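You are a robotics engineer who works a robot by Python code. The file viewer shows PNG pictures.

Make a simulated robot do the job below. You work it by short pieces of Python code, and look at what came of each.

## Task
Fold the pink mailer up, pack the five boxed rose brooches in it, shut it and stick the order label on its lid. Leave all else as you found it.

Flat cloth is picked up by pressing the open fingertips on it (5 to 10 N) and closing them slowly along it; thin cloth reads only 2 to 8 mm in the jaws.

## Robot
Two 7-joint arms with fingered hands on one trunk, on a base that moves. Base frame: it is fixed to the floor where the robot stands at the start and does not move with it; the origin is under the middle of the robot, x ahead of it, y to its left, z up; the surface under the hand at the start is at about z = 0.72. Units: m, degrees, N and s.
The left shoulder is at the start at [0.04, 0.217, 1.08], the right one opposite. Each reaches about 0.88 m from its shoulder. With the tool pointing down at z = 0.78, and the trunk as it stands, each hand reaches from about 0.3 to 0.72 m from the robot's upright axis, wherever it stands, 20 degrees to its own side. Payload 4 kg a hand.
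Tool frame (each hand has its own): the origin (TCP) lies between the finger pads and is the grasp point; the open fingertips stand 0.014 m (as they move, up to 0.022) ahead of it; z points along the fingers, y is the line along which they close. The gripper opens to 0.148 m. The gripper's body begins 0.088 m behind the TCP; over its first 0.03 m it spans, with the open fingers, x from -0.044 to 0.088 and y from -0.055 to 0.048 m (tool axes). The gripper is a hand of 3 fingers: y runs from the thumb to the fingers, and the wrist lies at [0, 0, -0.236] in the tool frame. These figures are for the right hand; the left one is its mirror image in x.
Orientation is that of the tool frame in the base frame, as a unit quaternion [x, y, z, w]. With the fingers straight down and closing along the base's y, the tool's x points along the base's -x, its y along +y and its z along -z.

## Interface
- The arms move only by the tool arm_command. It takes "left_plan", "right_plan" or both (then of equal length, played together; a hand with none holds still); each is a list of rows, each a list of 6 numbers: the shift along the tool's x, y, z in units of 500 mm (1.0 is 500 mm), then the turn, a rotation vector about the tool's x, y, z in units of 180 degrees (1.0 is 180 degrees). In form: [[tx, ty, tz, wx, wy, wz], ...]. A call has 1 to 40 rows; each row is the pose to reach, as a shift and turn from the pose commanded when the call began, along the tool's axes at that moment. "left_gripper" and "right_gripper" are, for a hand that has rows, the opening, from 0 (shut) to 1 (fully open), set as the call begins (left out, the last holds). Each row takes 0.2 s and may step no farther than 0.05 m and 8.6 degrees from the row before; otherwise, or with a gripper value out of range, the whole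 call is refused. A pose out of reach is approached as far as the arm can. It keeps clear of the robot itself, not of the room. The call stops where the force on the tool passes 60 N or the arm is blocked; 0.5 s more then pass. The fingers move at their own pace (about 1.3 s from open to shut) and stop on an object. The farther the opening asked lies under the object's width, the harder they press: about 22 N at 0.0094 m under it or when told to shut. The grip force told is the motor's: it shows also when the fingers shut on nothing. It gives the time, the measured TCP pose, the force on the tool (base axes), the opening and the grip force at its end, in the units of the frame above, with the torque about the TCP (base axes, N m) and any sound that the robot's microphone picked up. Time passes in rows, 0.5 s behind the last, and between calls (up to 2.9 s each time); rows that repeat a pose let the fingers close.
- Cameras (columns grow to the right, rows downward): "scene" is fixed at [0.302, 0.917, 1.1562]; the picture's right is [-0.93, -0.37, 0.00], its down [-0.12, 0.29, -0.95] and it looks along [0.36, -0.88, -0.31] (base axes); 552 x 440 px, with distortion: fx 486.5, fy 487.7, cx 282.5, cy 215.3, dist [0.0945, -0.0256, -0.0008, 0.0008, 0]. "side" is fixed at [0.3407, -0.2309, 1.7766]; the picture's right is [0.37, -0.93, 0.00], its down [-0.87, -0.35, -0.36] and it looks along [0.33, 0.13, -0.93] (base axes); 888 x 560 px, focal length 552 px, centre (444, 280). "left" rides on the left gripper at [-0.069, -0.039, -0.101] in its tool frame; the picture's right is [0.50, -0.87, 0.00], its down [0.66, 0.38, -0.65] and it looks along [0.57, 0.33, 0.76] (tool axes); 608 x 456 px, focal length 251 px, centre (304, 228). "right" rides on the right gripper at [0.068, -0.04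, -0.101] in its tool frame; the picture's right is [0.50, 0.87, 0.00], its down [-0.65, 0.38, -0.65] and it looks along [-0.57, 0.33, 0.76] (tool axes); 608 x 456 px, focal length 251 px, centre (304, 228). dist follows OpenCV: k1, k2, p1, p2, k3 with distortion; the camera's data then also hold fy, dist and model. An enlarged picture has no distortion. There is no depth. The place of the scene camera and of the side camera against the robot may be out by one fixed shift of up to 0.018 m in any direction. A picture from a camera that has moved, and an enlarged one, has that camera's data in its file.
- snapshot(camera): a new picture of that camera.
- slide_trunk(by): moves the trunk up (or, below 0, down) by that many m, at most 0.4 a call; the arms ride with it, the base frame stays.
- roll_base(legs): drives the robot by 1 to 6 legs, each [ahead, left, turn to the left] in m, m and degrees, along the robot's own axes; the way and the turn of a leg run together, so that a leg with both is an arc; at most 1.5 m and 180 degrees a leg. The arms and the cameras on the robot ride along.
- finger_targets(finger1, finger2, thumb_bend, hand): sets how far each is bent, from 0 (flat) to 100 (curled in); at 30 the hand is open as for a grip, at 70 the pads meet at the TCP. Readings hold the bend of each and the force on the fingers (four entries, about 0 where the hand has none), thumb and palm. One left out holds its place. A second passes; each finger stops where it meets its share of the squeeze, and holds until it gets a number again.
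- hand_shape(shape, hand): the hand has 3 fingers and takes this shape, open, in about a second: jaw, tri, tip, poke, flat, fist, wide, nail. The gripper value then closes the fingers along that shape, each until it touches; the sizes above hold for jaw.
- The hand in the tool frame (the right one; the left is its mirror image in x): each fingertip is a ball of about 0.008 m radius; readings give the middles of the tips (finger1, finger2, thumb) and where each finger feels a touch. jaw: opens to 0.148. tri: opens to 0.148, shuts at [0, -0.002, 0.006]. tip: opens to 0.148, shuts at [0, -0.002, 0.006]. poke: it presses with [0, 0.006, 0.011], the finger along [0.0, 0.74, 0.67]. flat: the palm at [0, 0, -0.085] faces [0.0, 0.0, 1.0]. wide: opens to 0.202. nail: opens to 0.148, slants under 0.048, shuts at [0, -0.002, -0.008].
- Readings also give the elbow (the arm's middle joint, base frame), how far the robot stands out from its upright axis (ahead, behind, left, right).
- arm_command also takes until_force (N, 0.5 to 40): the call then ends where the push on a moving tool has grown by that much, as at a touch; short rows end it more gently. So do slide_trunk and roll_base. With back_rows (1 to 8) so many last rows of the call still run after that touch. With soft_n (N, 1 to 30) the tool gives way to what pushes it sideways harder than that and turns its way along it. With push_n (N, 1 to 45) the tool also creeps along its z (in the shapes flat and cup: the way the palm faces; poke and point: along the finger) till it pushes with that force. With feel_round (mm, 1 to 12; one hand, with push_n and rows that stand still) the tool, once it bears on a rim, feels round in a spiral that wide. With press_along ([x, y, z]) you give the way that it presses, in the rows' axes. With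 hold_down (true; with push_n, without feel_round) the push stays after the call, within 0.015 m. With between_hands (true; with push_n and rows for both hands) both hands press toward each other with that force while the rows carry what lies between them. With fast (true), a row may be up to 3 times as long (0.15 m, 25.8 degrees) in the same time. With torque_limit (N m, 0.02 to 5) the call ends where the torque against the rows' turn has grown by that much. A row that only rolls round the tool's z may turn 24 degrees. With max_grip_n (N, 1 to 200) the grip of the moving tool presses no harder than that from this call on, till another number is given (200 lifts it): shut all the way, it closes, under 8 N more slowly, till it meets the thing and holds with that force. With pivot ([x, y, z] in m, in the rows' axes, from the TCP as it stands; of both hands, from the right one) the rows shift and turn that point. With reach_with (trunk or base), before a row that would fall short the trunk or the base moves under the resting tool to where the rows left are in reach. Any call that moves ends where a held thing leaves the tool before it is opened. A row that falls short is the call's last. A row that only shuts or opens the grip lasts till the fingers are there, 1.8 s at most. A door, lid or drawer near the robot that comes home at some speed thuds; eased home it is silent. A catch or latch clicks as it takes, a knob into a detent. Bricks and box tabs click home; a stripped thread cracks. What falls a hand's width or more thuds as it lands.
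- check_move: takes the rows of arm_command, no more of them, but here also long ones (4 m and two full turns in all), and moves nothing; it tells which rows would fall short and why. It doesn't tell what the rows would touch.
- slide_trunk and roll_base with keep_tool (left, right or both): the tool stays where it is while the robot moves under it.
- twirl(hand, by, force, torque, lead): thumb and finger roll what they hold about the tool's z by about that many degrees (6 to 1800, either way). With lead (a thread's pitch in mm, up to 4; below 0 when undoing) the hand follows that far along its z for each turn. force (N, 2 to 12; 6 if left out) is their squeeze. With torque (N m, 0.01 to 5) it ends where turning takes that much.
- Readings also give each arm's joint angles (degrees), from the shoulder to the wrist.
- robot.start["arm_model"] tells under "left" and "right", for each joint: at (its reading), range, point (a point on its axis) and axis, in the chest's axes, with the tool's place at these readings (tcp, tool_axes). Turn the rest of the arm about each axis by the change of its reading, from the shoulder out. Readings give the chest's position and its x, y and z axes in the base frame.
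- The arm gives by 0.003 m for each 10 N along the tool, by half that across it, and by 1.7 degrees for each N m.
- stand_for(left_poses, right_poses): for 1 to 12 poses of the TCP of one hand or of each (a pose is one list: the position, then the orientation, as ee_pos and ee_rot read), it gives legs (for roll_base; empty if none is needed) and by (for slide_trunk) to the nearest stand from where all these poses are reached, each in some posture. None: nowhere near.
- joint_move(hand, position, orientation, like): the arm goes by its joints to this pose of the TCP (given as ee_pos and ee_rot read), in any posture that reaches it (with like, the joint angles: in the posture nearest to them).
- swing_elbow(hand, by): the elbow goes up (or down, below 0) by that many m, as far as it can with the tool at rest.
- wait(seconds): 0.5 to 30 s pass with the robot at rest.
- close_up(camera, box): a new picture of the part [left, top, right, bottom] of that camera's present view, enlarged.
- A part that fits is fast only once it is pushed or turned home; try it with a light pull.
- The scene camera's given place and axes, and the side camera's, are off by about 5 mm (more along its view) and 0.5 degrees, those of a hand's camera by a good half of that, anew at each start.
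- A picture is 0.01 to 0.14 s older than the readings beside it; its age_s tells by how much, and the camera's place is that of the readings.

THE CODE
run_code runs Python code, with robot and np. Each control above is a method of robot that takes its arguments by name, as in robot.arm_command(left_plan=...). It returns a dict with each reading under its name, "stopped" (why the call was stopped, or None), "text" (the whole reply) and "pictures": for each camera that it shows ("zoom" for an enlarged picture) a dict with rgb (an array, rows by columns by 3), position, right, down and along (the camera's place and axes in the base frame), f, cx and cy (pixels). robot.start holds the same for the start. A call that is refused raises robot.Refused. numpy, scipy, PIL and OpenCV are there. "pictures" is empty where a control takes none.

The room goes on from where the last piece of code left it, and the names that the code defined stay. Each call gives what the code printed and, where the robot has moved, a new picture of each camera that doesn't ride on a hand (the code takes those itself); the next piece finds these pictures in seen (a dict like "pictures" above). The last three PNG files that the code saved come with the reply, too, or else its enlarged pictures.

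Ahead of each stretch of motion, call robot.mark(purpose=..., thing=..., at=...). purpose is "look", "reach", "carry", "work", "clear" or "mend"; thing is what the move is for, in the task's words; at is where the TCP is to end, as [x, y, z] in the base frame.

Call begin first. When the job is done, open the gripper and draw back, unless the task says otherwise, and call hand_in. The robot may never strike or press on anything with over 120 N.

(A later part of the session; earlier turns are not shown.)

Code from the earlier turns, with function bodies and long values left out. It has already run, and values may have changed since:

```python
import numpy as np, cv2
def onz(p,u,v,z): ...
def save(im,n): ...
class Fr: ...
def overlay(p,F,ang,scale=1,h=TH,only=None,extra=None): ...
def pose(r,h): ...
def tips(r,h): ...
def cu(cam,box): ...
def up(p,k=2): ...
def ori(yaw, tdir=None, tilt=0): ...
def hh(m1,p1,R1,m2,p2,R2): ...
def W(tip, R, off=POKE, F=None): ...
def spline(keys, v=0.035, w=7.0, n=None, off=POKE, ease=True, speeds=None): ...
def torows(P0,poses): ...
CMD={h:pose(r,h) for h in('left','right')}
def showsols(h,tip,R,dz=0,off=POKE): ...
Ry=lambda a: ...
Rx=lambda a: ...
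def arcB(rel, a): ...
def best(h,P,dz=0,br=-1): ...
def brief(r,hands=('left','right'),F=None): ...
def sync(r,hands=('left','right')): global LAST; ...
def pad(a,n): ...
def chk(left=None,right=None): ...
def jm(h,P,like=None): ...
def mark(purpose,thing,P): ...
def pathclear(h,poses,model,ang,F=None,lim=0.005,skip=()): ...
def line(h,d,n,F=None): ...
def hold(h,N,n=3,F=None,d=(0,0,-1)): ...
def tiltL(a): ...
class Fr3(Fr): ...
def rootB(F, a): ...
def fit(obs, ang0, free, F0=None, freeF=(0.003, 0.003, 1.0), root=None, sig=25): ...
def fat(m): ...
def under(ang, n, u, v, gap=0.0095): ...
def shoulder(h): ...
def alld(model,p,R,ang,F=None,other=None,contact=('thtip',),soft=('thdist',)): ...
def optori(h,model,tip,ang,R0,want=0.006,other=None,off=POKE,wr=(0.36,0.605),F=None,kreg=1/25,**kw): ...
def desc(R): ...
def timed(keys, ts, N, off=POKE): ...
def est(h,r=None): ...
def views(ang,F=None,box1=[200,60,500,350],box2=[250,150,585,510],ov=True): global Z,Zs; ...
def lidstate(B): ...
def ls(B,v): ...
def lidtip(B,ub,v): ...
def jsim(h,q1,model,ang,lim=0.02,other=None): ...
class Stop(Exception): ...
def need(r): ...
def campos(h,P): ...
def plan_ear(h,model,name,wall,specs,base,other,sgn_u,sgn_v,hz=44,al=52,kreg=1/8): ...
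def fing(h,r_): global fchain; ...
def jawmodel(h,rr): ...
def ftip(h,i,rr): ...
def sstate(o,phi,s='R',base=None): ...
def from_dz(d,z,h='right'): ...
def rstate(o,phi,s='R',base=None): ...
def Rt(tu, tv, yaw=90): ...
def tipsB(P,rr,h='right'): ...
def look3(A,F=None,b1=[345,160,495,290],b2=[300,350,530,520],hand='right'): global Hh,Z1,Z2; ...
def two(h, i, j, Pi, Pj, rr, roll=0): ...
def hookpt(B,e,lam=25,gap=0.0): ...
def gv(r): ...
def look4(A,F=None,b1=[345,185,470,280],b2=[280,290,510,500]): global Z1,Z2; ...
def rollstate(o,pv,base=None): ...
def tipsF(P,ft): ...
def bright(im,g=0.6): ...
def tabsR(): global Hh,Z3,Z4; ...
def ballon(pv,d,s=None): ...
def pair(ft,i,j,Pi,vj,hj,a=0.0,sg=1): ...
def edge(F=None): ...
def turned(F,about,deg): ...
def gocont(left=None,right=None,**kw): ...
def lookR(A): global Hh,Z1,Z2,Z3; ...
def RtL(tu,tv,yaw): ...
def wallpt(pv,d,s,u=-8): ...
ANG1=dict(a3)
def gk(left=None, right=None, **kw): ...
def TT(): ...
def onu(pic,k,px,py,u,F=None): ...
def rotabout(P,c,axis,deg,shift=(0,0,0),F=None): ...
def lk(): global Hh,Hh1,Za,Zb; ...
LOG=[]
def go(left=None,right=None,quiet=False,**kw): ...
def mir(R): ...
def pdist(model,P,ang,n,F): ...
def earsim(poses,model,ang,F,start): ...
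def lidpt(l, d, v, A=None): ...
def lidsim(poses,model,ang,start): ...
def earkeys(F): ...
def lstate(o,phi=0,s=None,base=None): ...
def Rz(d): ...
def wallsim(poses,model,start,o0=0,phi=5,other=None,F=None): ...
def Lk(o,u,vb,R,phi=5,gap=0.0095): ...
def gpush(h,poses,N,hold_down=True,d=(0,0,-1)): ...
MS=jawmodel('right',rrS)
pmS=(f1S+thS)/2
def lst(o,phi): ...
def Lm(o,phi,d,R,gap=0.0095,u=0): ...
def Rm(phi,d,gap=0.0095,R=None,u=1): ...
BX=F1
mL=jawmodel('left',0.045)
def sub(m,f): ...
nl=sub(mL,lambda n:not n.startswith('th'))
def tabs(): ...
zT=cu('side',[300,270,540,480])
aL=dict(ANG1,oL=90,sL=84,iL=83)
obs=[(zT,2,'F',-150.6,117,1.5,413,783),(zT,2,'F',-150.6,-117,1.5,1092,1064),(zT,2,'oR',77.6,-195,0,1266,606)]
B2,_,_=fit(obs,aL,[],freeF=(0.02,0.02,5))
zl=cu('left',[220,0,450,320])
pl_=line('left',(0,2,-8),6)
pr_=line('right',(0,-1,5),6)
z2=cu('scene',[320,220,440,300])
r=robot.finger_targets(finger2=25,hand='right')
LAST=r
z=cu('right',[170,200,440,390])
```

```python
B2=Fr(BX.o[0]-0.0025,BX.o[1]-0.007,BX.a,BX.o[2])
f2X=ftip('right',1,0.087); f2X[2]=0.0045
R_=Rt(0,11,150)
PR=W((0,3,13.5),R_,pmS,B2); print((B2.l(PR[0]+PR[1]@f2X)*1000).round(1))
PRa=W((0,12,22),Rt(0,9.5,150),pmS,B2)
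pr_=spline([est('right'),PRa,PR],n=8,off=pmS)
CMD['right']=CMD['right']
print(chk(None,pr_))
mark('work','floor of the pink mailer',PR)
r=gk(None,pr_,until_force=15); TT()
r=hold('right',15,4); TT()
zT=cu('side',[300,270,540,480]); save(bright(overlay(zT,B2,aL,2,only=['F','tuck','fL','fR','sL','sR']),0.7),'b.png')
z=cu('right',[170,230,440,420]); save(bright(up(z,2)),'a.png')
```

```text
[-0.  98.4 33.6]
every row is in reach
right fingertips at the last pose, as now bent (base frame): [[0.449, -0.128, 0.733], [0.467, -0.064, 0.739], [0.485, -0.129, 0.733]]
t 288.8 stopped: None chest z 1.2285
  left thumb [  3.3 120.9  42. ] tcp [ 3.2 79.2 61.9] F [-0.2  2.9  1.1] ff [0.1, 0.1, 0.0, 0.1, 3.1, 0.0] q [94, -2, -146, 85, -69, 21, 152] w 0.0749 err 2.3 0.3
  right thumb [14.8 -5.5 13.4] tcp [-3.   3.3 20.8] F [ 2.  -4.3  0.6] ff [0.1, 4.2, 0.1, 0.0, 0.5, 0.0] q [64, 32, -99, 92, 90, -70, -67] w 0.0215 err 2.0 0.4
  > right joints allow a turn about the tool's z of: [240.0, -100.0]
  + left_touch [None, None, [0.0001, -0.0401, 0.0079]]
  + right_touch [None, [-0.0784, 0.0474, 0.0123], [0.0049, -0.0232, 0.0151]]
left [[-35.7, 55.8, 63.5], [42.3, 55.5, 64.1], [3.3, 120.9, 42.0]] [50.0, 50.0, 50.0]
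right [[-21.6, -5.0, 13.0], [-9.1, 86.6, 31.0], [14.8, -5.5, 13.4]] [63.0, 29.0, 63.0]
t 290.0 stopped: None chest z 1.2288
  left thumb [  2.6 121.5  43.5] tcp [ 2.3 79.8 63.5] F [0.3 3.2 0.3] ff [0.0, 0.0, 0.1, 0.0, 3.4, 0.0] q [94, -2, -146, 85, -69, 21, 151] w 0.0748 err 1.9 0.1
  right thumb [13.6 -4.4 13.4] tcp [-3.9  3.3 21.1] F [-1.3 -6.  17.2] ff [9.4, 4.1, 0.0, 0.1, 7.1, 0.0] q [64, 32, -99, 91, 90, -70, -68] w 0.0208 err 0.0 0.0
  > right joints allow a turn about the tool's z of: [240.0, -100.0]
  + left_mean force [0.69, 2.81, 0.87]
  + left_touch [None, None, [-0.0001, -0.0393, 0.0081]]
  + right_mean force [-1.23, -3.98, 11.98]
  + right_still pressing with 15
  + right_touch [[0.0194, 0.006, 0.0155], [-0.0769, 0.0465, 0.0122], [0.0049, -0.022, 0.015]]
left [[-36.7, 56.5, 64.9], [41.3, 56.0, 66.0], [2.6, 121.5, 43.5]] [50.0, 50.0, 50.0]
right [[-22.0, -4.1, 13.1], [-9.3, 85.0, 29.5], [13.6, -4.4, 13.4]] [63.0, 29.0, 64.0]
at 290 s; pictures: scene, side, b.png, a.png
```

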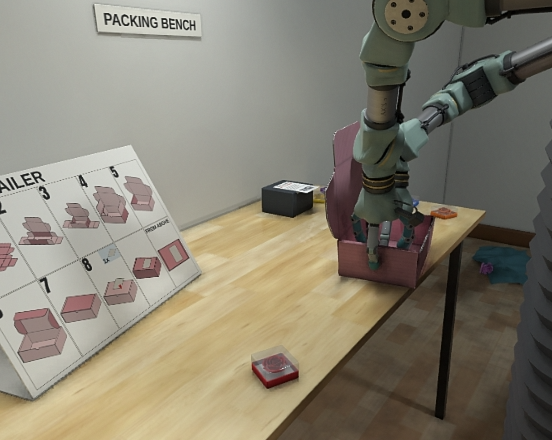

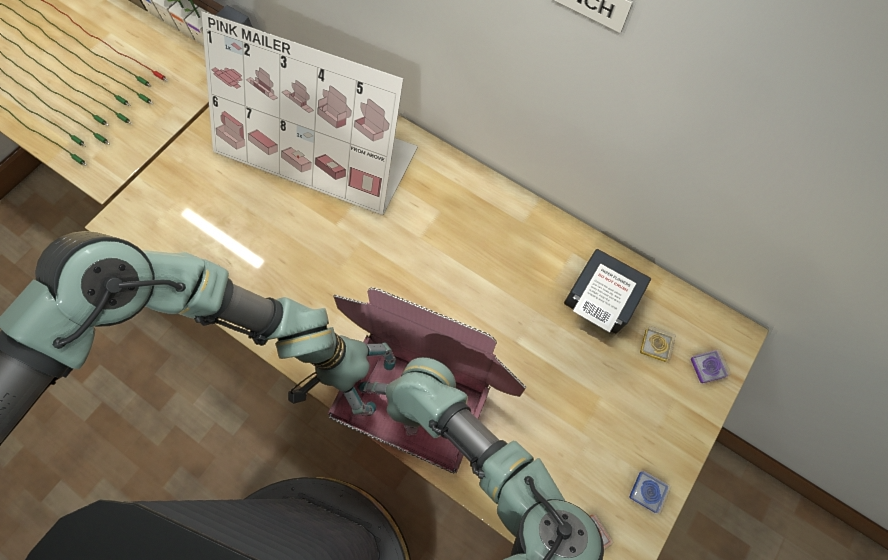

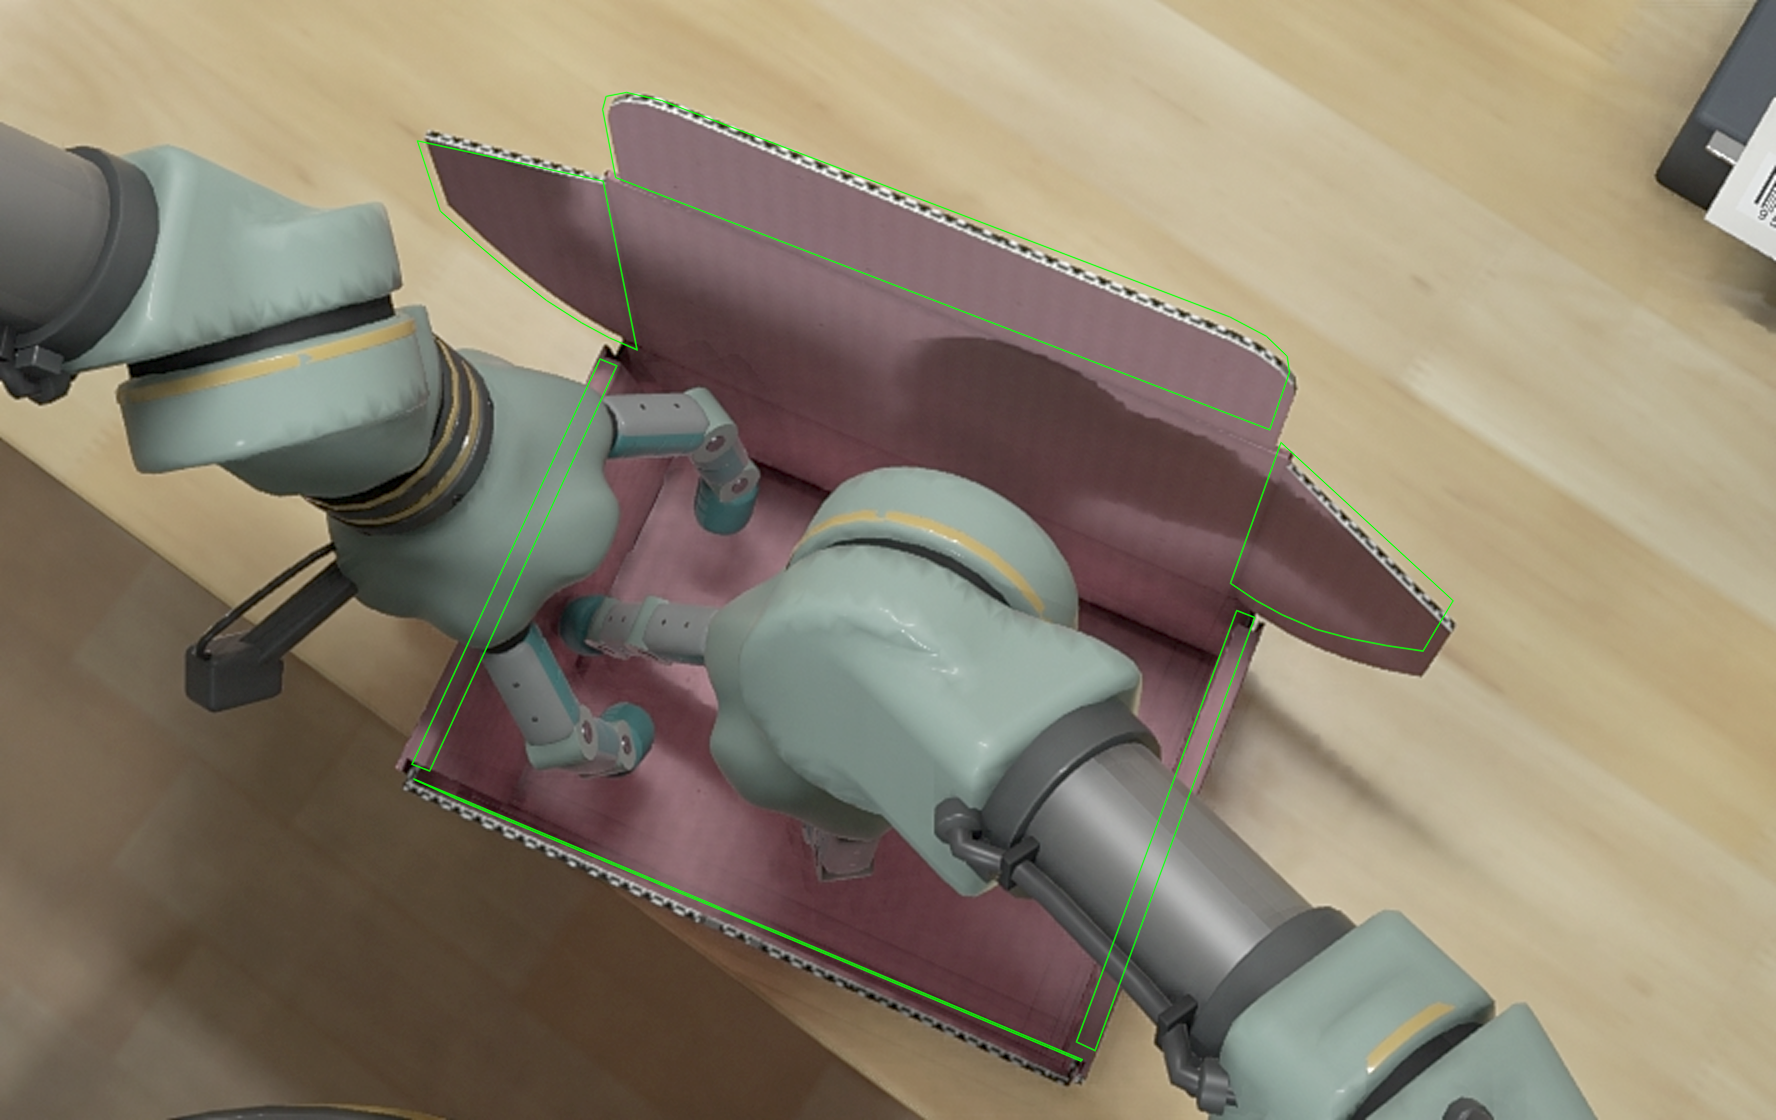

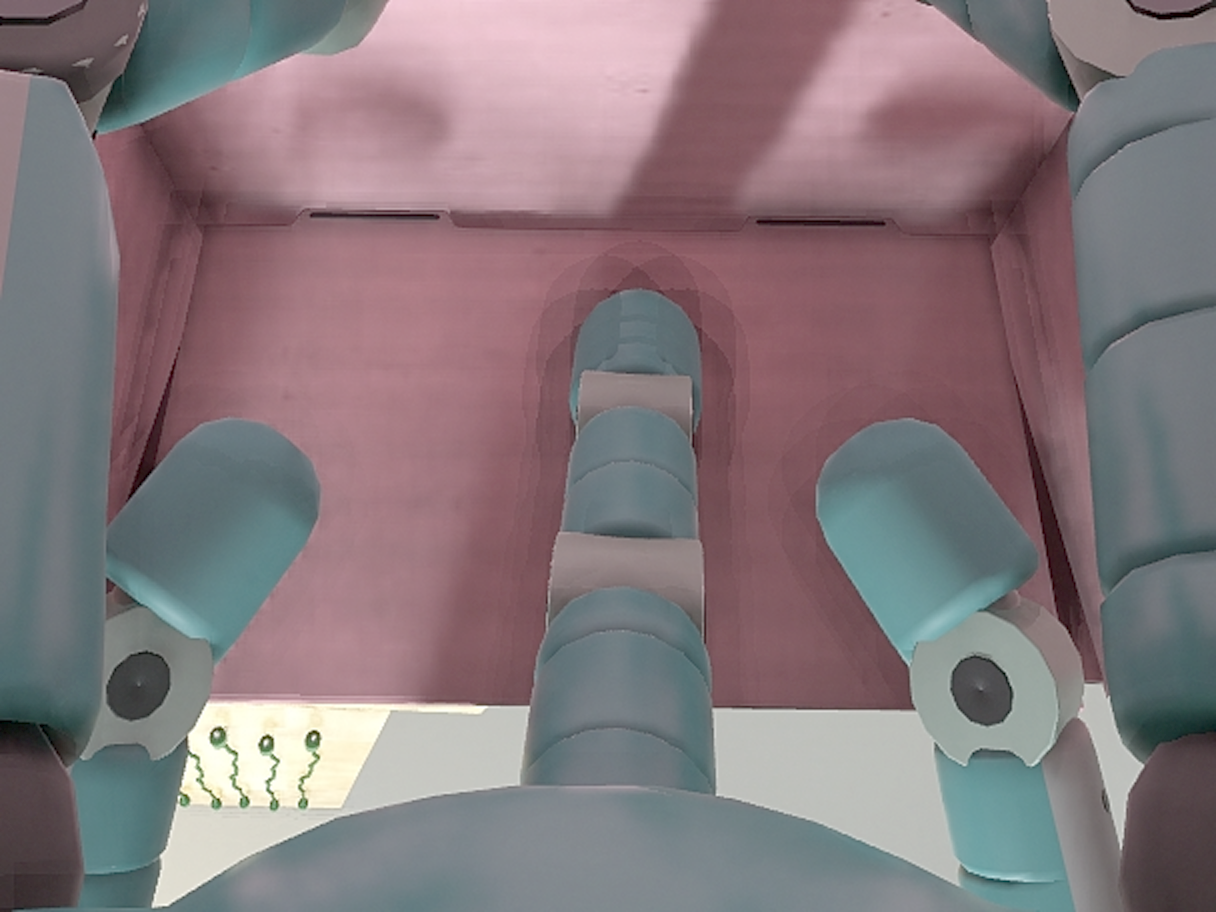

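```python
obs=[(zT,2,'F',-150.6,117,1.5,406,784),(zT,2,'F',-150.6,-117,1.5,1082,1080),(zT,2,'oR',77.6,-195,0,1264,627),(zT,2,'oL',-77.6,195,0,397,766),(zT,2,'oL',77.6,195,0,603,346),
(zT,2,'lid',298.5,108.7,1.5,608,174),(zT,2,'lid',298.5,-108.7,1.5,1291,451)]
BX,a1,_=fit(obs,aL,['lid','F'],F0=B2,freeF=(0.02,0.02,5))
print([(BX.l(onz(z,x/2,y/2,BX.o[2]+0.003))*1000).round(1) for x,y in [(304,208),(446,210),(752,216),(890,218)]]); TT(); print(edge())
fm=(ftip('left',0,0.045)+ftip('left',1,0.045))/2
aL=dict(ANG1,oL=90,sL=80,iL=88)
k=[CMD['left'],W((0,76,52),ori(-90,-90,10),fm),W((0,84,30),ori(-90,-90,3),fm),W((0,88,19),ori(-90,-90,0),fm)]
pl_=spline(k,v=0.012,w=3.5,off=fm); print(len(pl_),pathclear('left',pl_,mL,aL,lim=0.004)); print(chk(pl_))
print([hh(mL,*P_,MS,*pose(LAST,'right')) for P_ in pl_[::2]])
print([tipsB(P_,0.045,'left')[2] for P_ in pl_])
```

```text
shift [-2.3 -0.2  0. ] turn -1.23 {'B': 85.7, 'lid': -1.7, 'fR': 15.8, 'F': 87.2, 'eFR': 90.0, 'eBR': 90.0, 'eFL': 90.0, 'eBL': 90.0, 'oR': 90.0, 'sR': 82.0, 'iR': 98.0, 'oL': 90.0, 'sL': 84.0, 'iL': 83.0, 'fL': 0.7} res mm [0.4, -0.2, -3.9, -0.0, 0.1, -1.2, 0.2, 1.6, 0.8, 0.4, 0.4, -0.2, -1.0, 0.1]
[array([53.3, 95.5,  3. ]), array([28. , 95.6,  3. ]), array([-26.8,  96.5,   3. ]), array([-51.7,  96.6,   3. ])]
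left [[-33.2, 63.0, 64.9], [44.8, 64.2, 66.0], [4.7, 128.8, 43.5]] [50.0, 50.0, 50.0]
right [[-17.2, 2.8, 13.1], [-6.4, 92.1, 29.5], [18.4, 3.2, 13.4]] [63.0, 29.0, 64.0]
[-114, -90, -66, -38]
8 {'eBL:thtip': (1.9, 0), 'oL:thdist': (0.6, 0), 'oL:thtip': (-2.2, 0), 'iL:f1tip': (1.8, 7), 'iL:f2tip': (1.8, 7), 'iL:f2dist': (3.6, 7), 'iL:f1dist': (3.6, 7)}
every row is in reach
left fingertips at the last pose, as now bent (base frame): [[0.43, -0.043, 0.737], [0.508, -0.045, 0.737], [0.47, 0.025, 0.737]]
[(19, 'f1dist', 'f2prox'), (21, 'f1tip', 'f2mid'), (20, 'f1tip', 'f2dist'), (16, 'palm', 'f2prox')]
[[3, 129, 44], [1, 134, 44], [0, 139, 42], [0, 144, 39], [0, 148, 33], [0, 152, 26], [0, 154, 21], [0, 155, 19]]
at 290 s; pictures: scene, side
```

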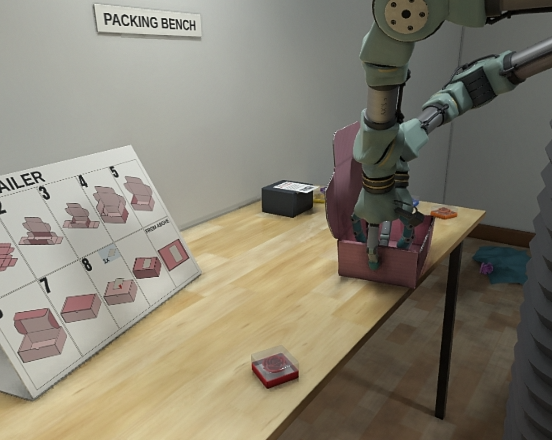

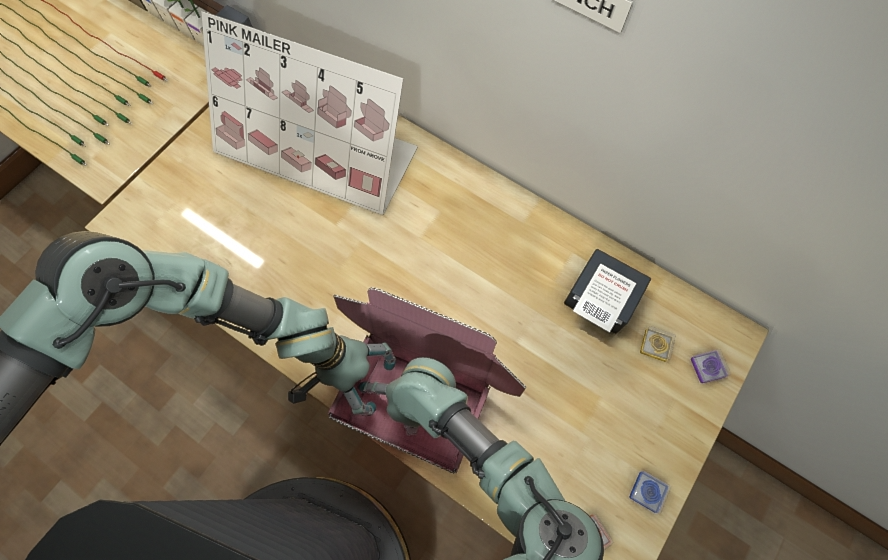

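```python
k[-1]=W((0,90.5,19),ori(-90,-90,0),fm)
pl_=spline(k,v=0.011,w=3.2,off=fm)
mark('reach','left wall of the pink mailer',k[-1])
r=gk(pl_,None); TT()
z=cu('right',[170,230,440,420]); save(bright(up(z,2)),'a.png')
z2=cu('scene',[320,220,440,300]); save(bright(up(z2,2),0.7),'b.png')
```

```text
t 292.2 stopped: None chest z 1.2275
  left thumb [  0.2 158.5  19.4] tcp [  0.4 113.8  25.3] F [-0.2 -0.1 -0.2] ff [0.0, 0.0, 0.0, 0.0, 0.1, 0.1] q [90, -9, -146, 77, -83, 42, 155] w 0.0743 err 0.9 0.1
  right thumb [17.7  2.5 13.7] tcp [ 1.1 10.2 21.4] F [ 0.3 -4.4 14.4] ff [8.0, 3.0, 0.0, 0.0, 5.1, 0.0] q [65, 32, -99, 91, 90, -70, -68] w 0.0195 err 0.6 0.3
  > left joints allow a turn about the tool's z of: [320.0, -20.0]
  + right_still pressing with 15
  + right_touch [[0.0189, 0.0053, 0.0143], [-0.0819, 0.0409, 0.0098], [0.0051, -0.0213, 0.0148]]
left [[-38.6, 91.2, 19.4], [39.4, 90.4, 20.3], [0.2, 158.5, 19.4]] [50.0, 50.0, 50.0]
right [[-15.8, 2.2, 14.2], [7.2, 93.6, 30.5], [17.7, 2.5, 13.7]] [63.0, 27.0, 64.0]
at 292 s; pictures: scene, side, a.png, b.png
```

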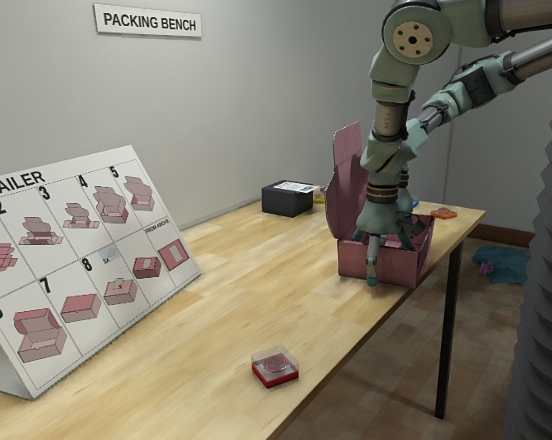

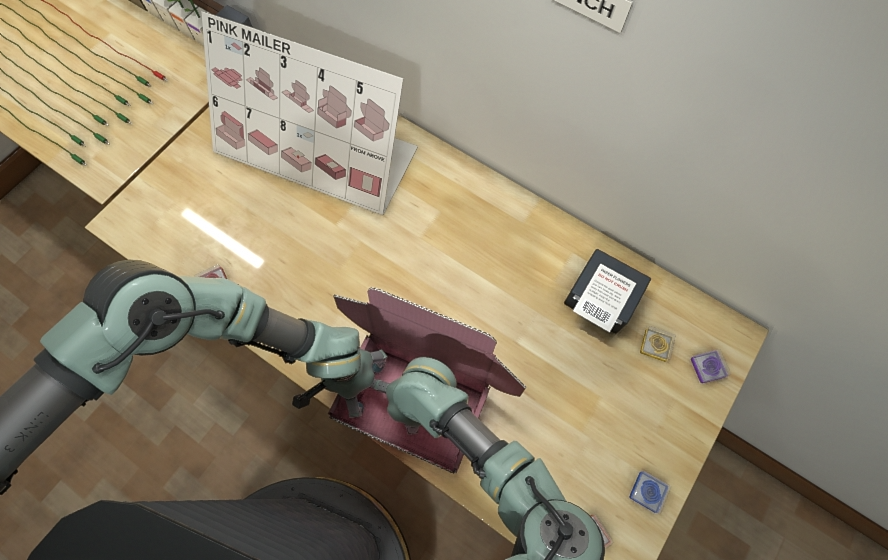

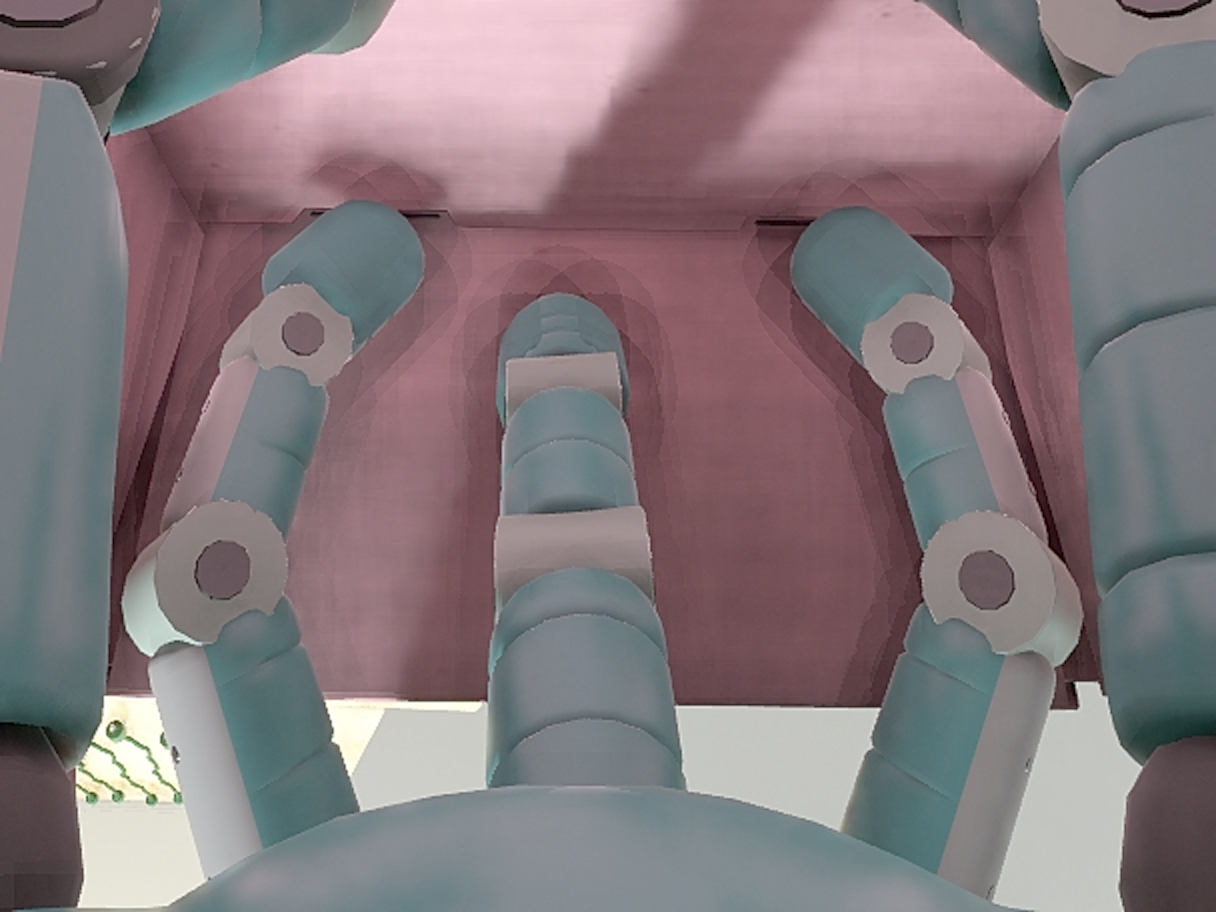

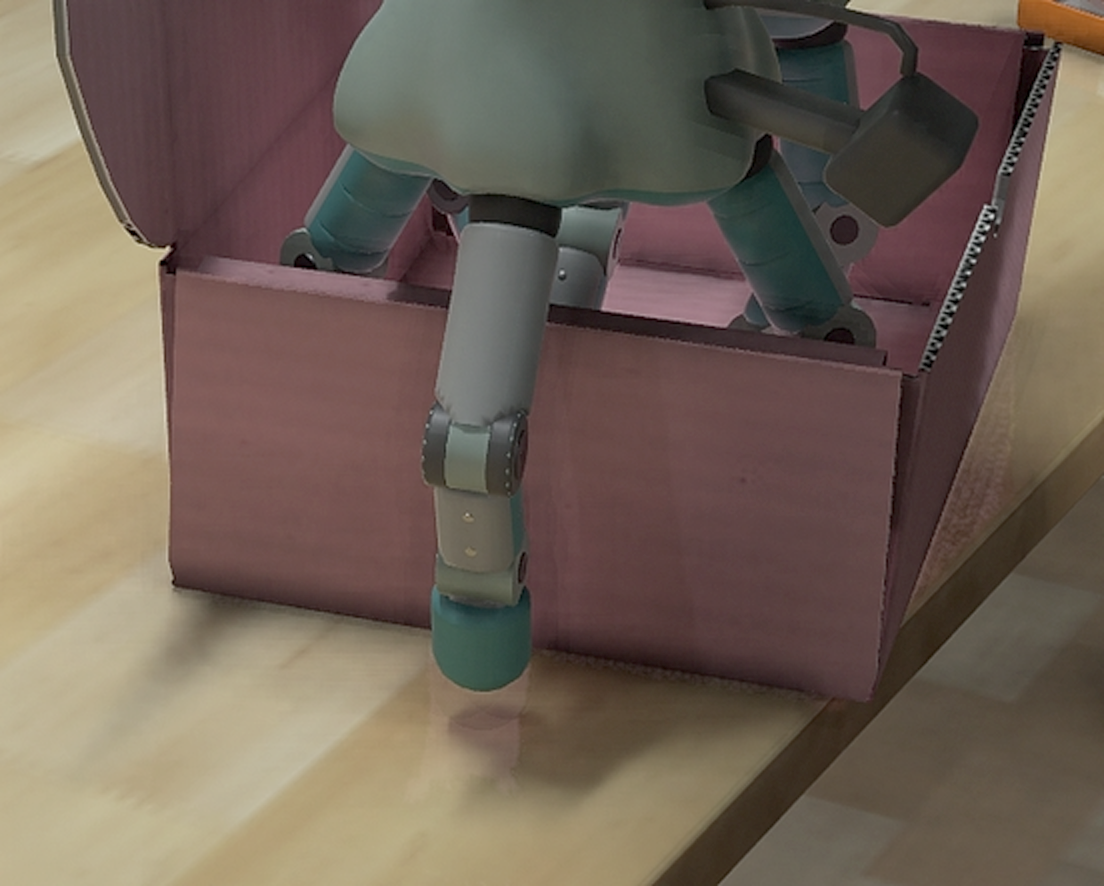

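```python
k=[CMD['left'],W((0,97,21),ori(-90,-90,0),fm),W((0,104,24),ori(-90,-90,0),fm),W((0,110,24),ori(-90,-90,0),fm)]
pl_=spline(k,n=9,off=fm)
mark('work','left inner wall of the pink mailer',k[-1])
r=gk(pl_,None,until_force=18); TT()
z=cu('right',[170,230,440,420]); save(bright(up(z,2)),'a.png')
z2=cu('scene',[320,220,440,300]); save(bright(up(z2,2),0.7),'b.png')
```

```text
t 294.7 stopped: None chest z 1.2259
  left thumb [ -2.  173.4  23.1] tcp [ -2.1 128.7  29.1] F [ 1.  -8.  -1.2] ff [3.4, 4.3, 0.1, 0.1, 0.0, 0.0] q [86, 0, -134, 80, -101, 53, 156] w 0.0752 err 4.4 0.3
  right thumb [17.8  9.2 12.9] tcp [ 1.1 16.8 20.7] F [-1.   4.8 15.3] ff [6.3, 0.0, 0.0, 0.1, 9.9, 0.0] q [64, 32, -98, 91, 90, -69, -68] w 0.0182 err 6.2 0.7
  > left joints allow a turn about the tool's z of: [320.0, -20.0]
  + left_touch [[-0.0396, 0.0176, 0.0071], [0.0402, 0.0181, 0.0077], None]
  + right_still pressing with 15
  + right_touch [[0.0186, 0.0039, 0.0142], None, [0.0048, -0.0199, 0.015]]
left [[-41.2, 104.9, 23.0], [36.6, 104.4, 23.8], [-2.0, 173.4, 23.1]] [49.0, 49.0, 50.0]
right [[-15.3, 6.8, 12.3], [-2.3, 101.4, 31.7], [17.8, 9.2, 12.9]] [63.0, 26.0, 64.0]
at 295 s; pictures: scene, side, a.png, b.png
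```

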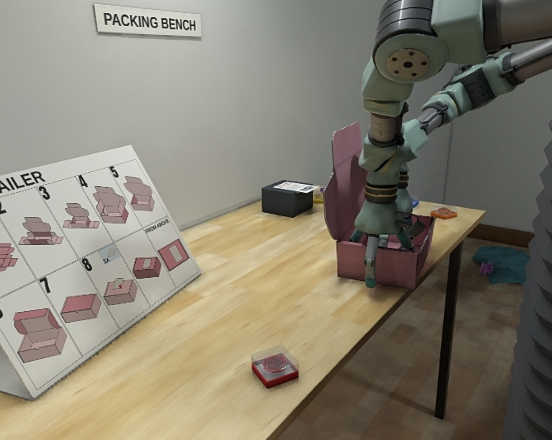

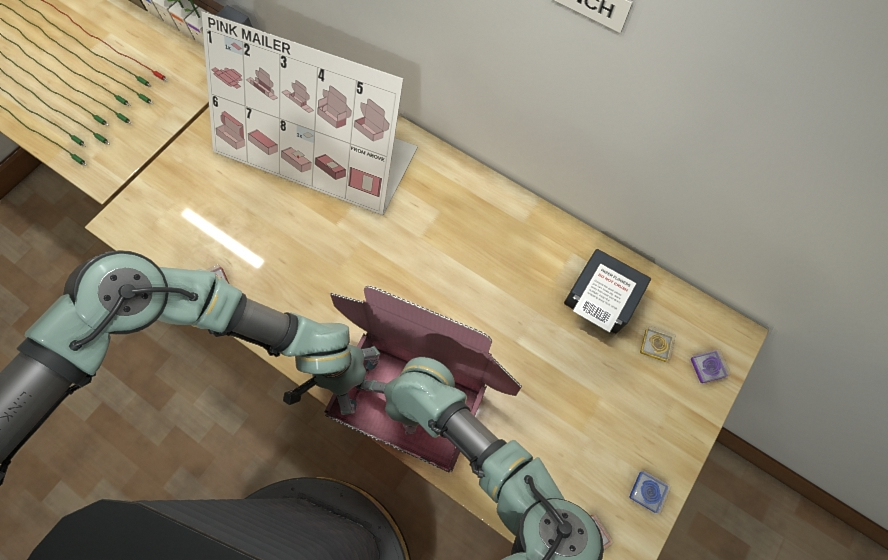

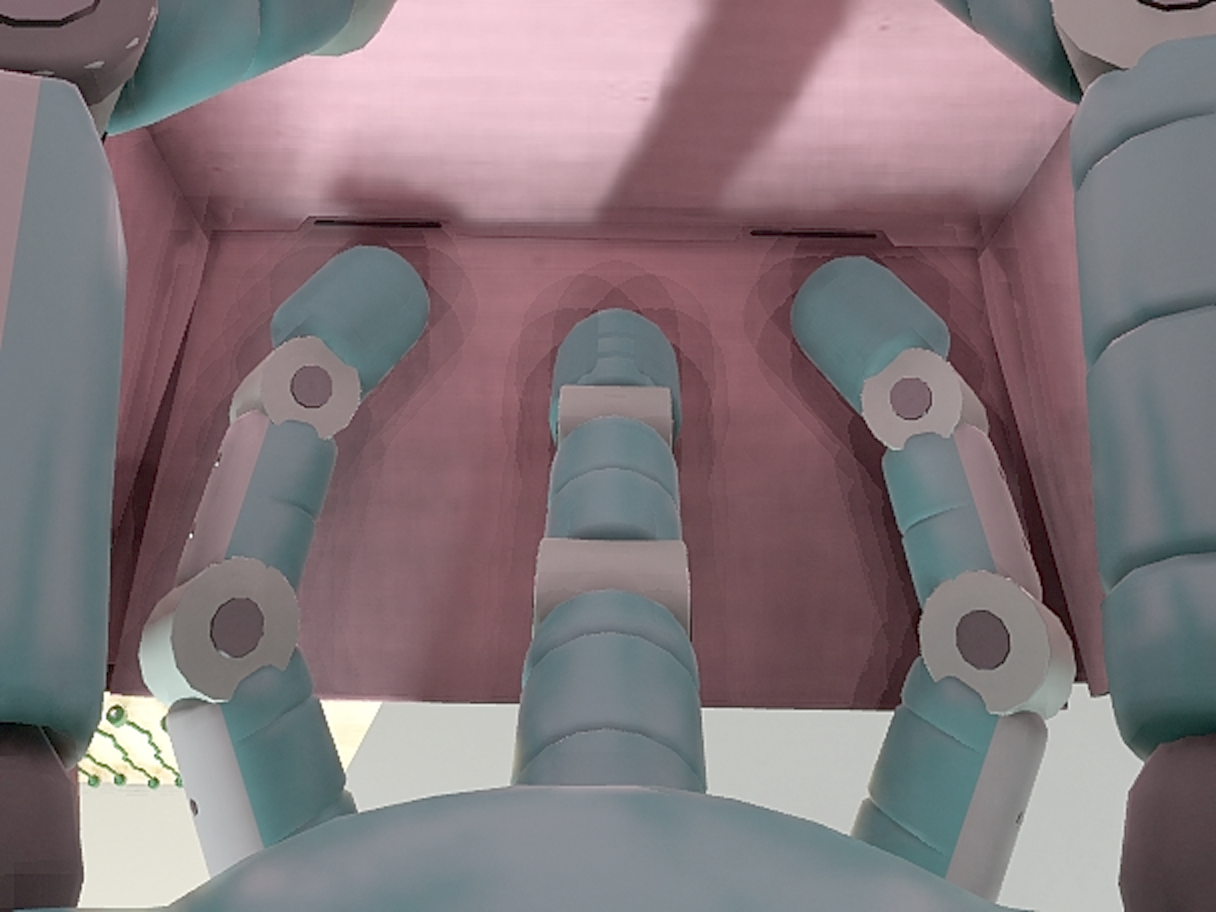

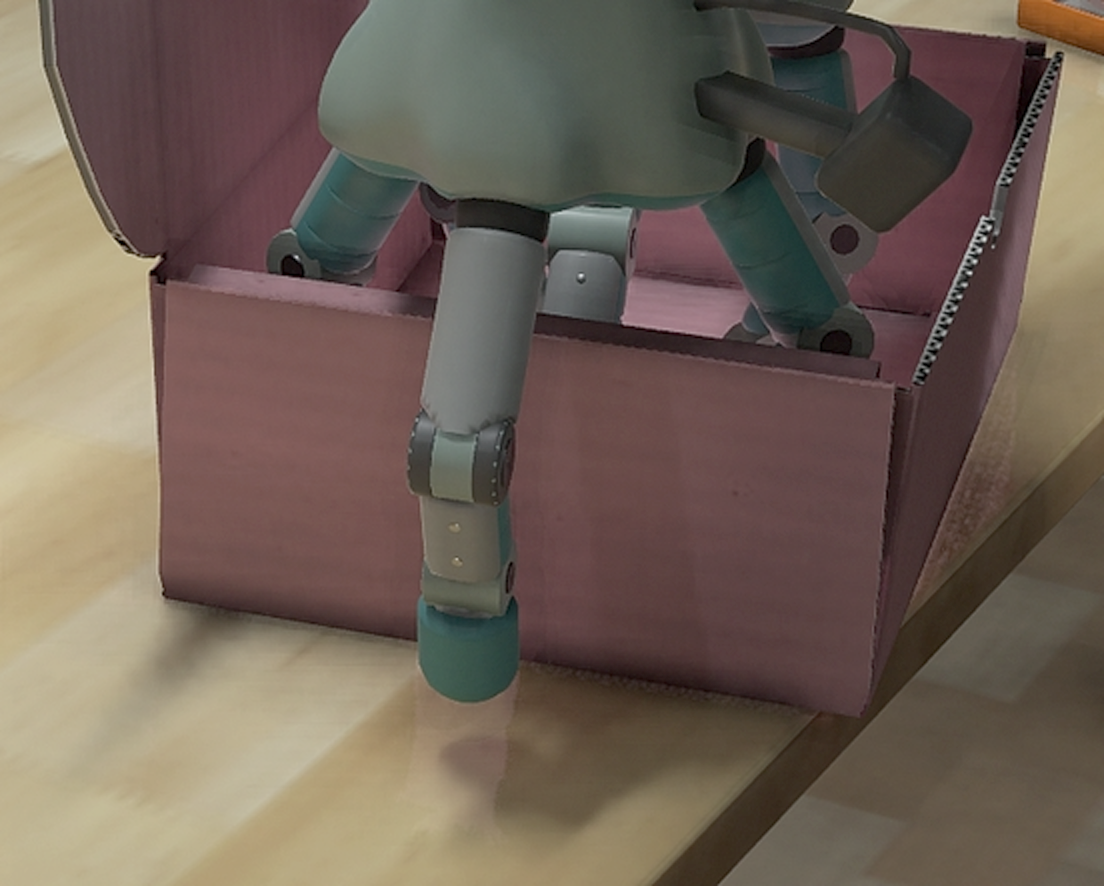

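```python
mark('work','left wall of the pink mailer',CMD['left'])
r=robot.finger_targets(thumb_bend=82,hand='left'); LAST=r; LOG.append(r['text']); brief(r); TT()
z=cu('right',[170,230,440,420]); save(bright(up(z,2)),'a.png')
z2=cu('scene',[320,220,440,300]); save(bright(up(z2,2),0.7),'b.png')
```

```text
t 296.2 stopped: None chest z 1.2252
  left thumb [ -1.4 137.4  27.7] tcp [ -1.4 135.2  29. ] F [-0.6  4.5  0.8] ff [3.3, 4.5, 0.1, 0.0, 12.8, 0.0] q [86, 0, -134, 80, -101, 53, 155] w 0.0315 err 3.1 0.2
  right thumb [17.   7.9 14. ] tcp [ 0.8 15.2 20.2] F [-1.  -1.5 15.7] ff [5.5, 0.0, 0.1, 0.1, 11.2, 0.0] q [64, 32, -99, 91, 90, -69, -68] w 0.0195 err 4.7 0.4
  + left_mean force [0.05, -3.91, 0.51]
  + left_touch [[-0.0391, 0.0165, 0.0066], [0.0389, 0.0169, 0.0074], [0.0006, 0.0034, 0.0024]]
  + right_mean force [-1.01, 1.04, 15.19]
  + right_still pressing with 15
  + right_touch [[0.0202, 0.0044, 0.0134], None, [0.005, -0.0183, 0.0141]]
left [[-40.0, 111.5, 23.1], [38.1, 111.6, 22.1], [-1.4, 137.4, 27.7]] [50.0, 50.0, 73.0]
right [[-17.4, 3.6, 13.3], [-1.6, 99.6, 31.3], [17.0, 7.9, 14.0]] [63.0, 27.0, 63.0]
at 296 s; pictures: scene, side, a.png, b.png
```

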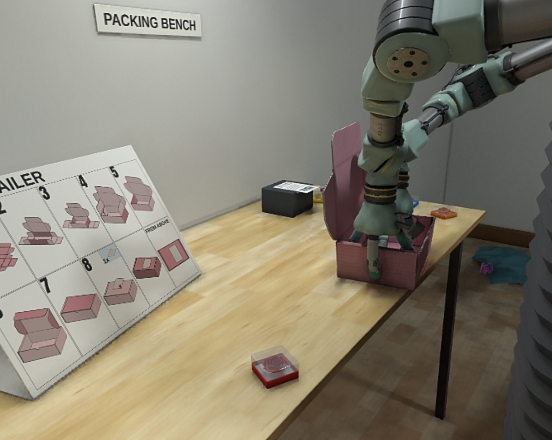

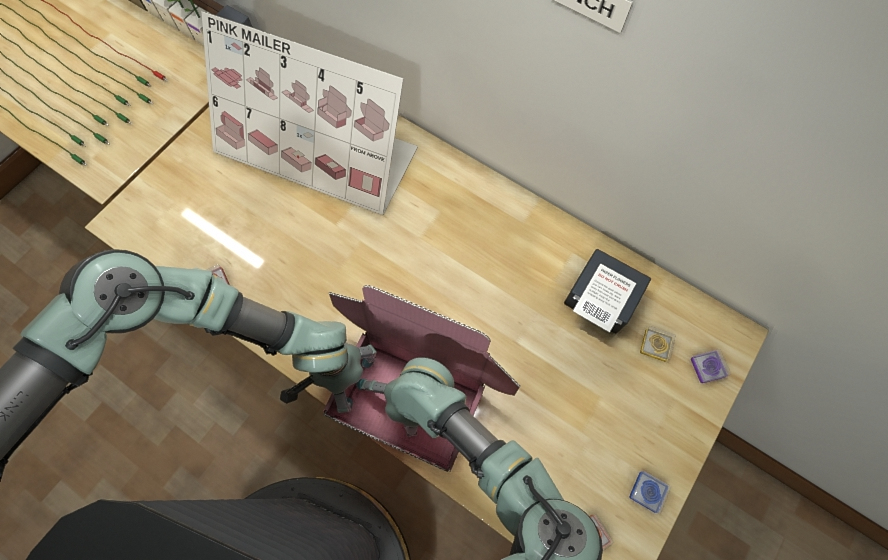

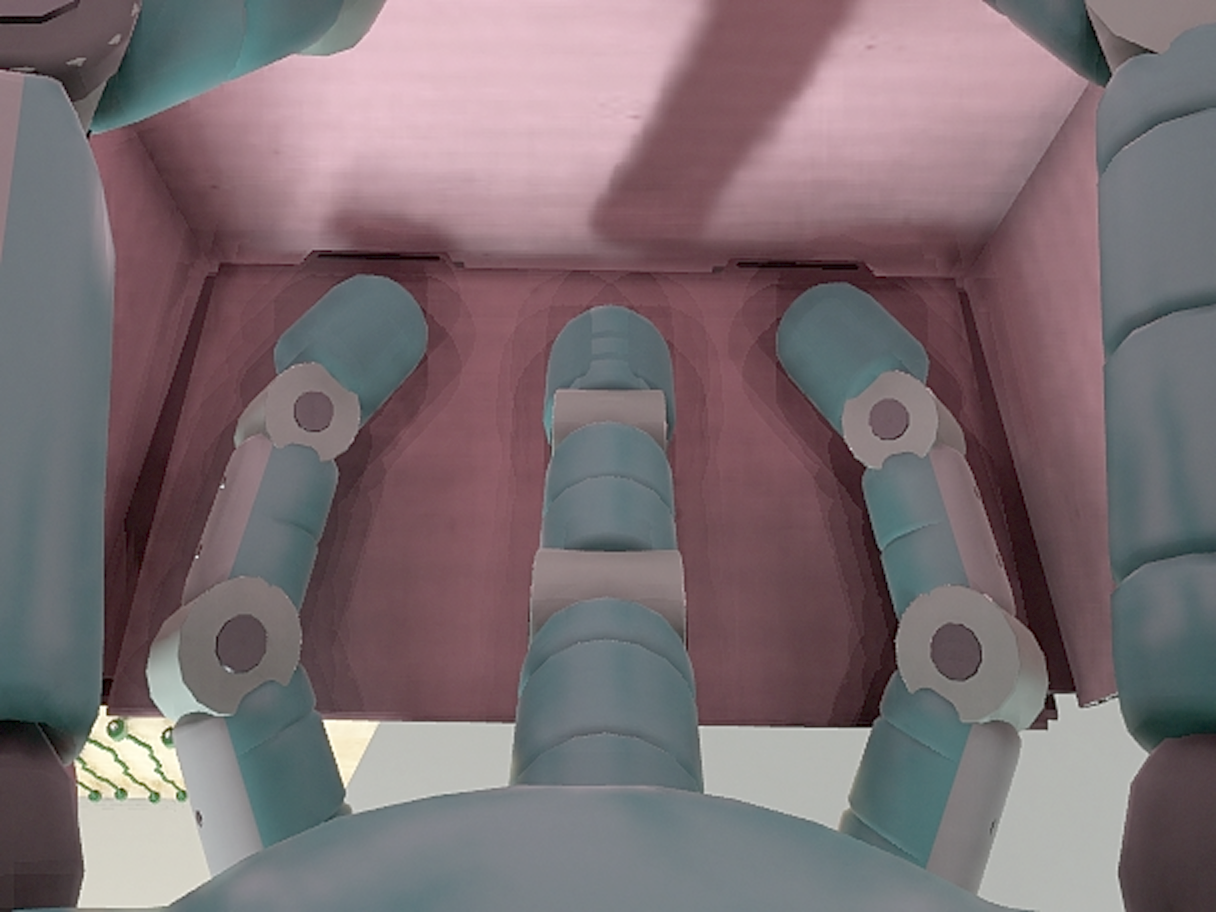

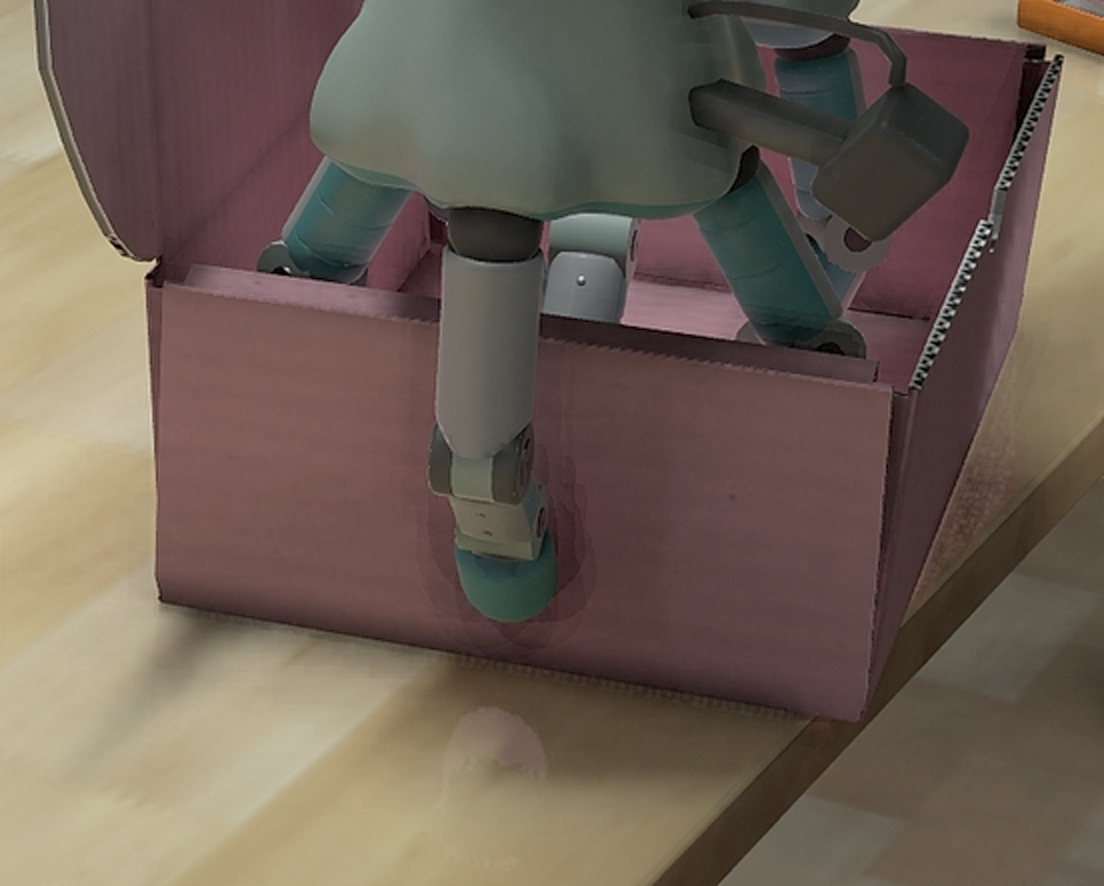

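```python
z1=cu('right',[220,260,300,320]); z2=cu('right',[305,260,385,320])
save(np.concatenate([bright(z1['rgb'],0.5),bright(z2['rgb'],0.5)],1),'a.png')
zT=cu('side',[300,270,540,480]); save(bright(up(zT,2),0.7),'b.png')
zl=cu('left',[150,0,450,330]); save(bright(up(zl,2)),'c.png')
```

```text
at 296 s; pictures: a.png, b.png, c.png
```

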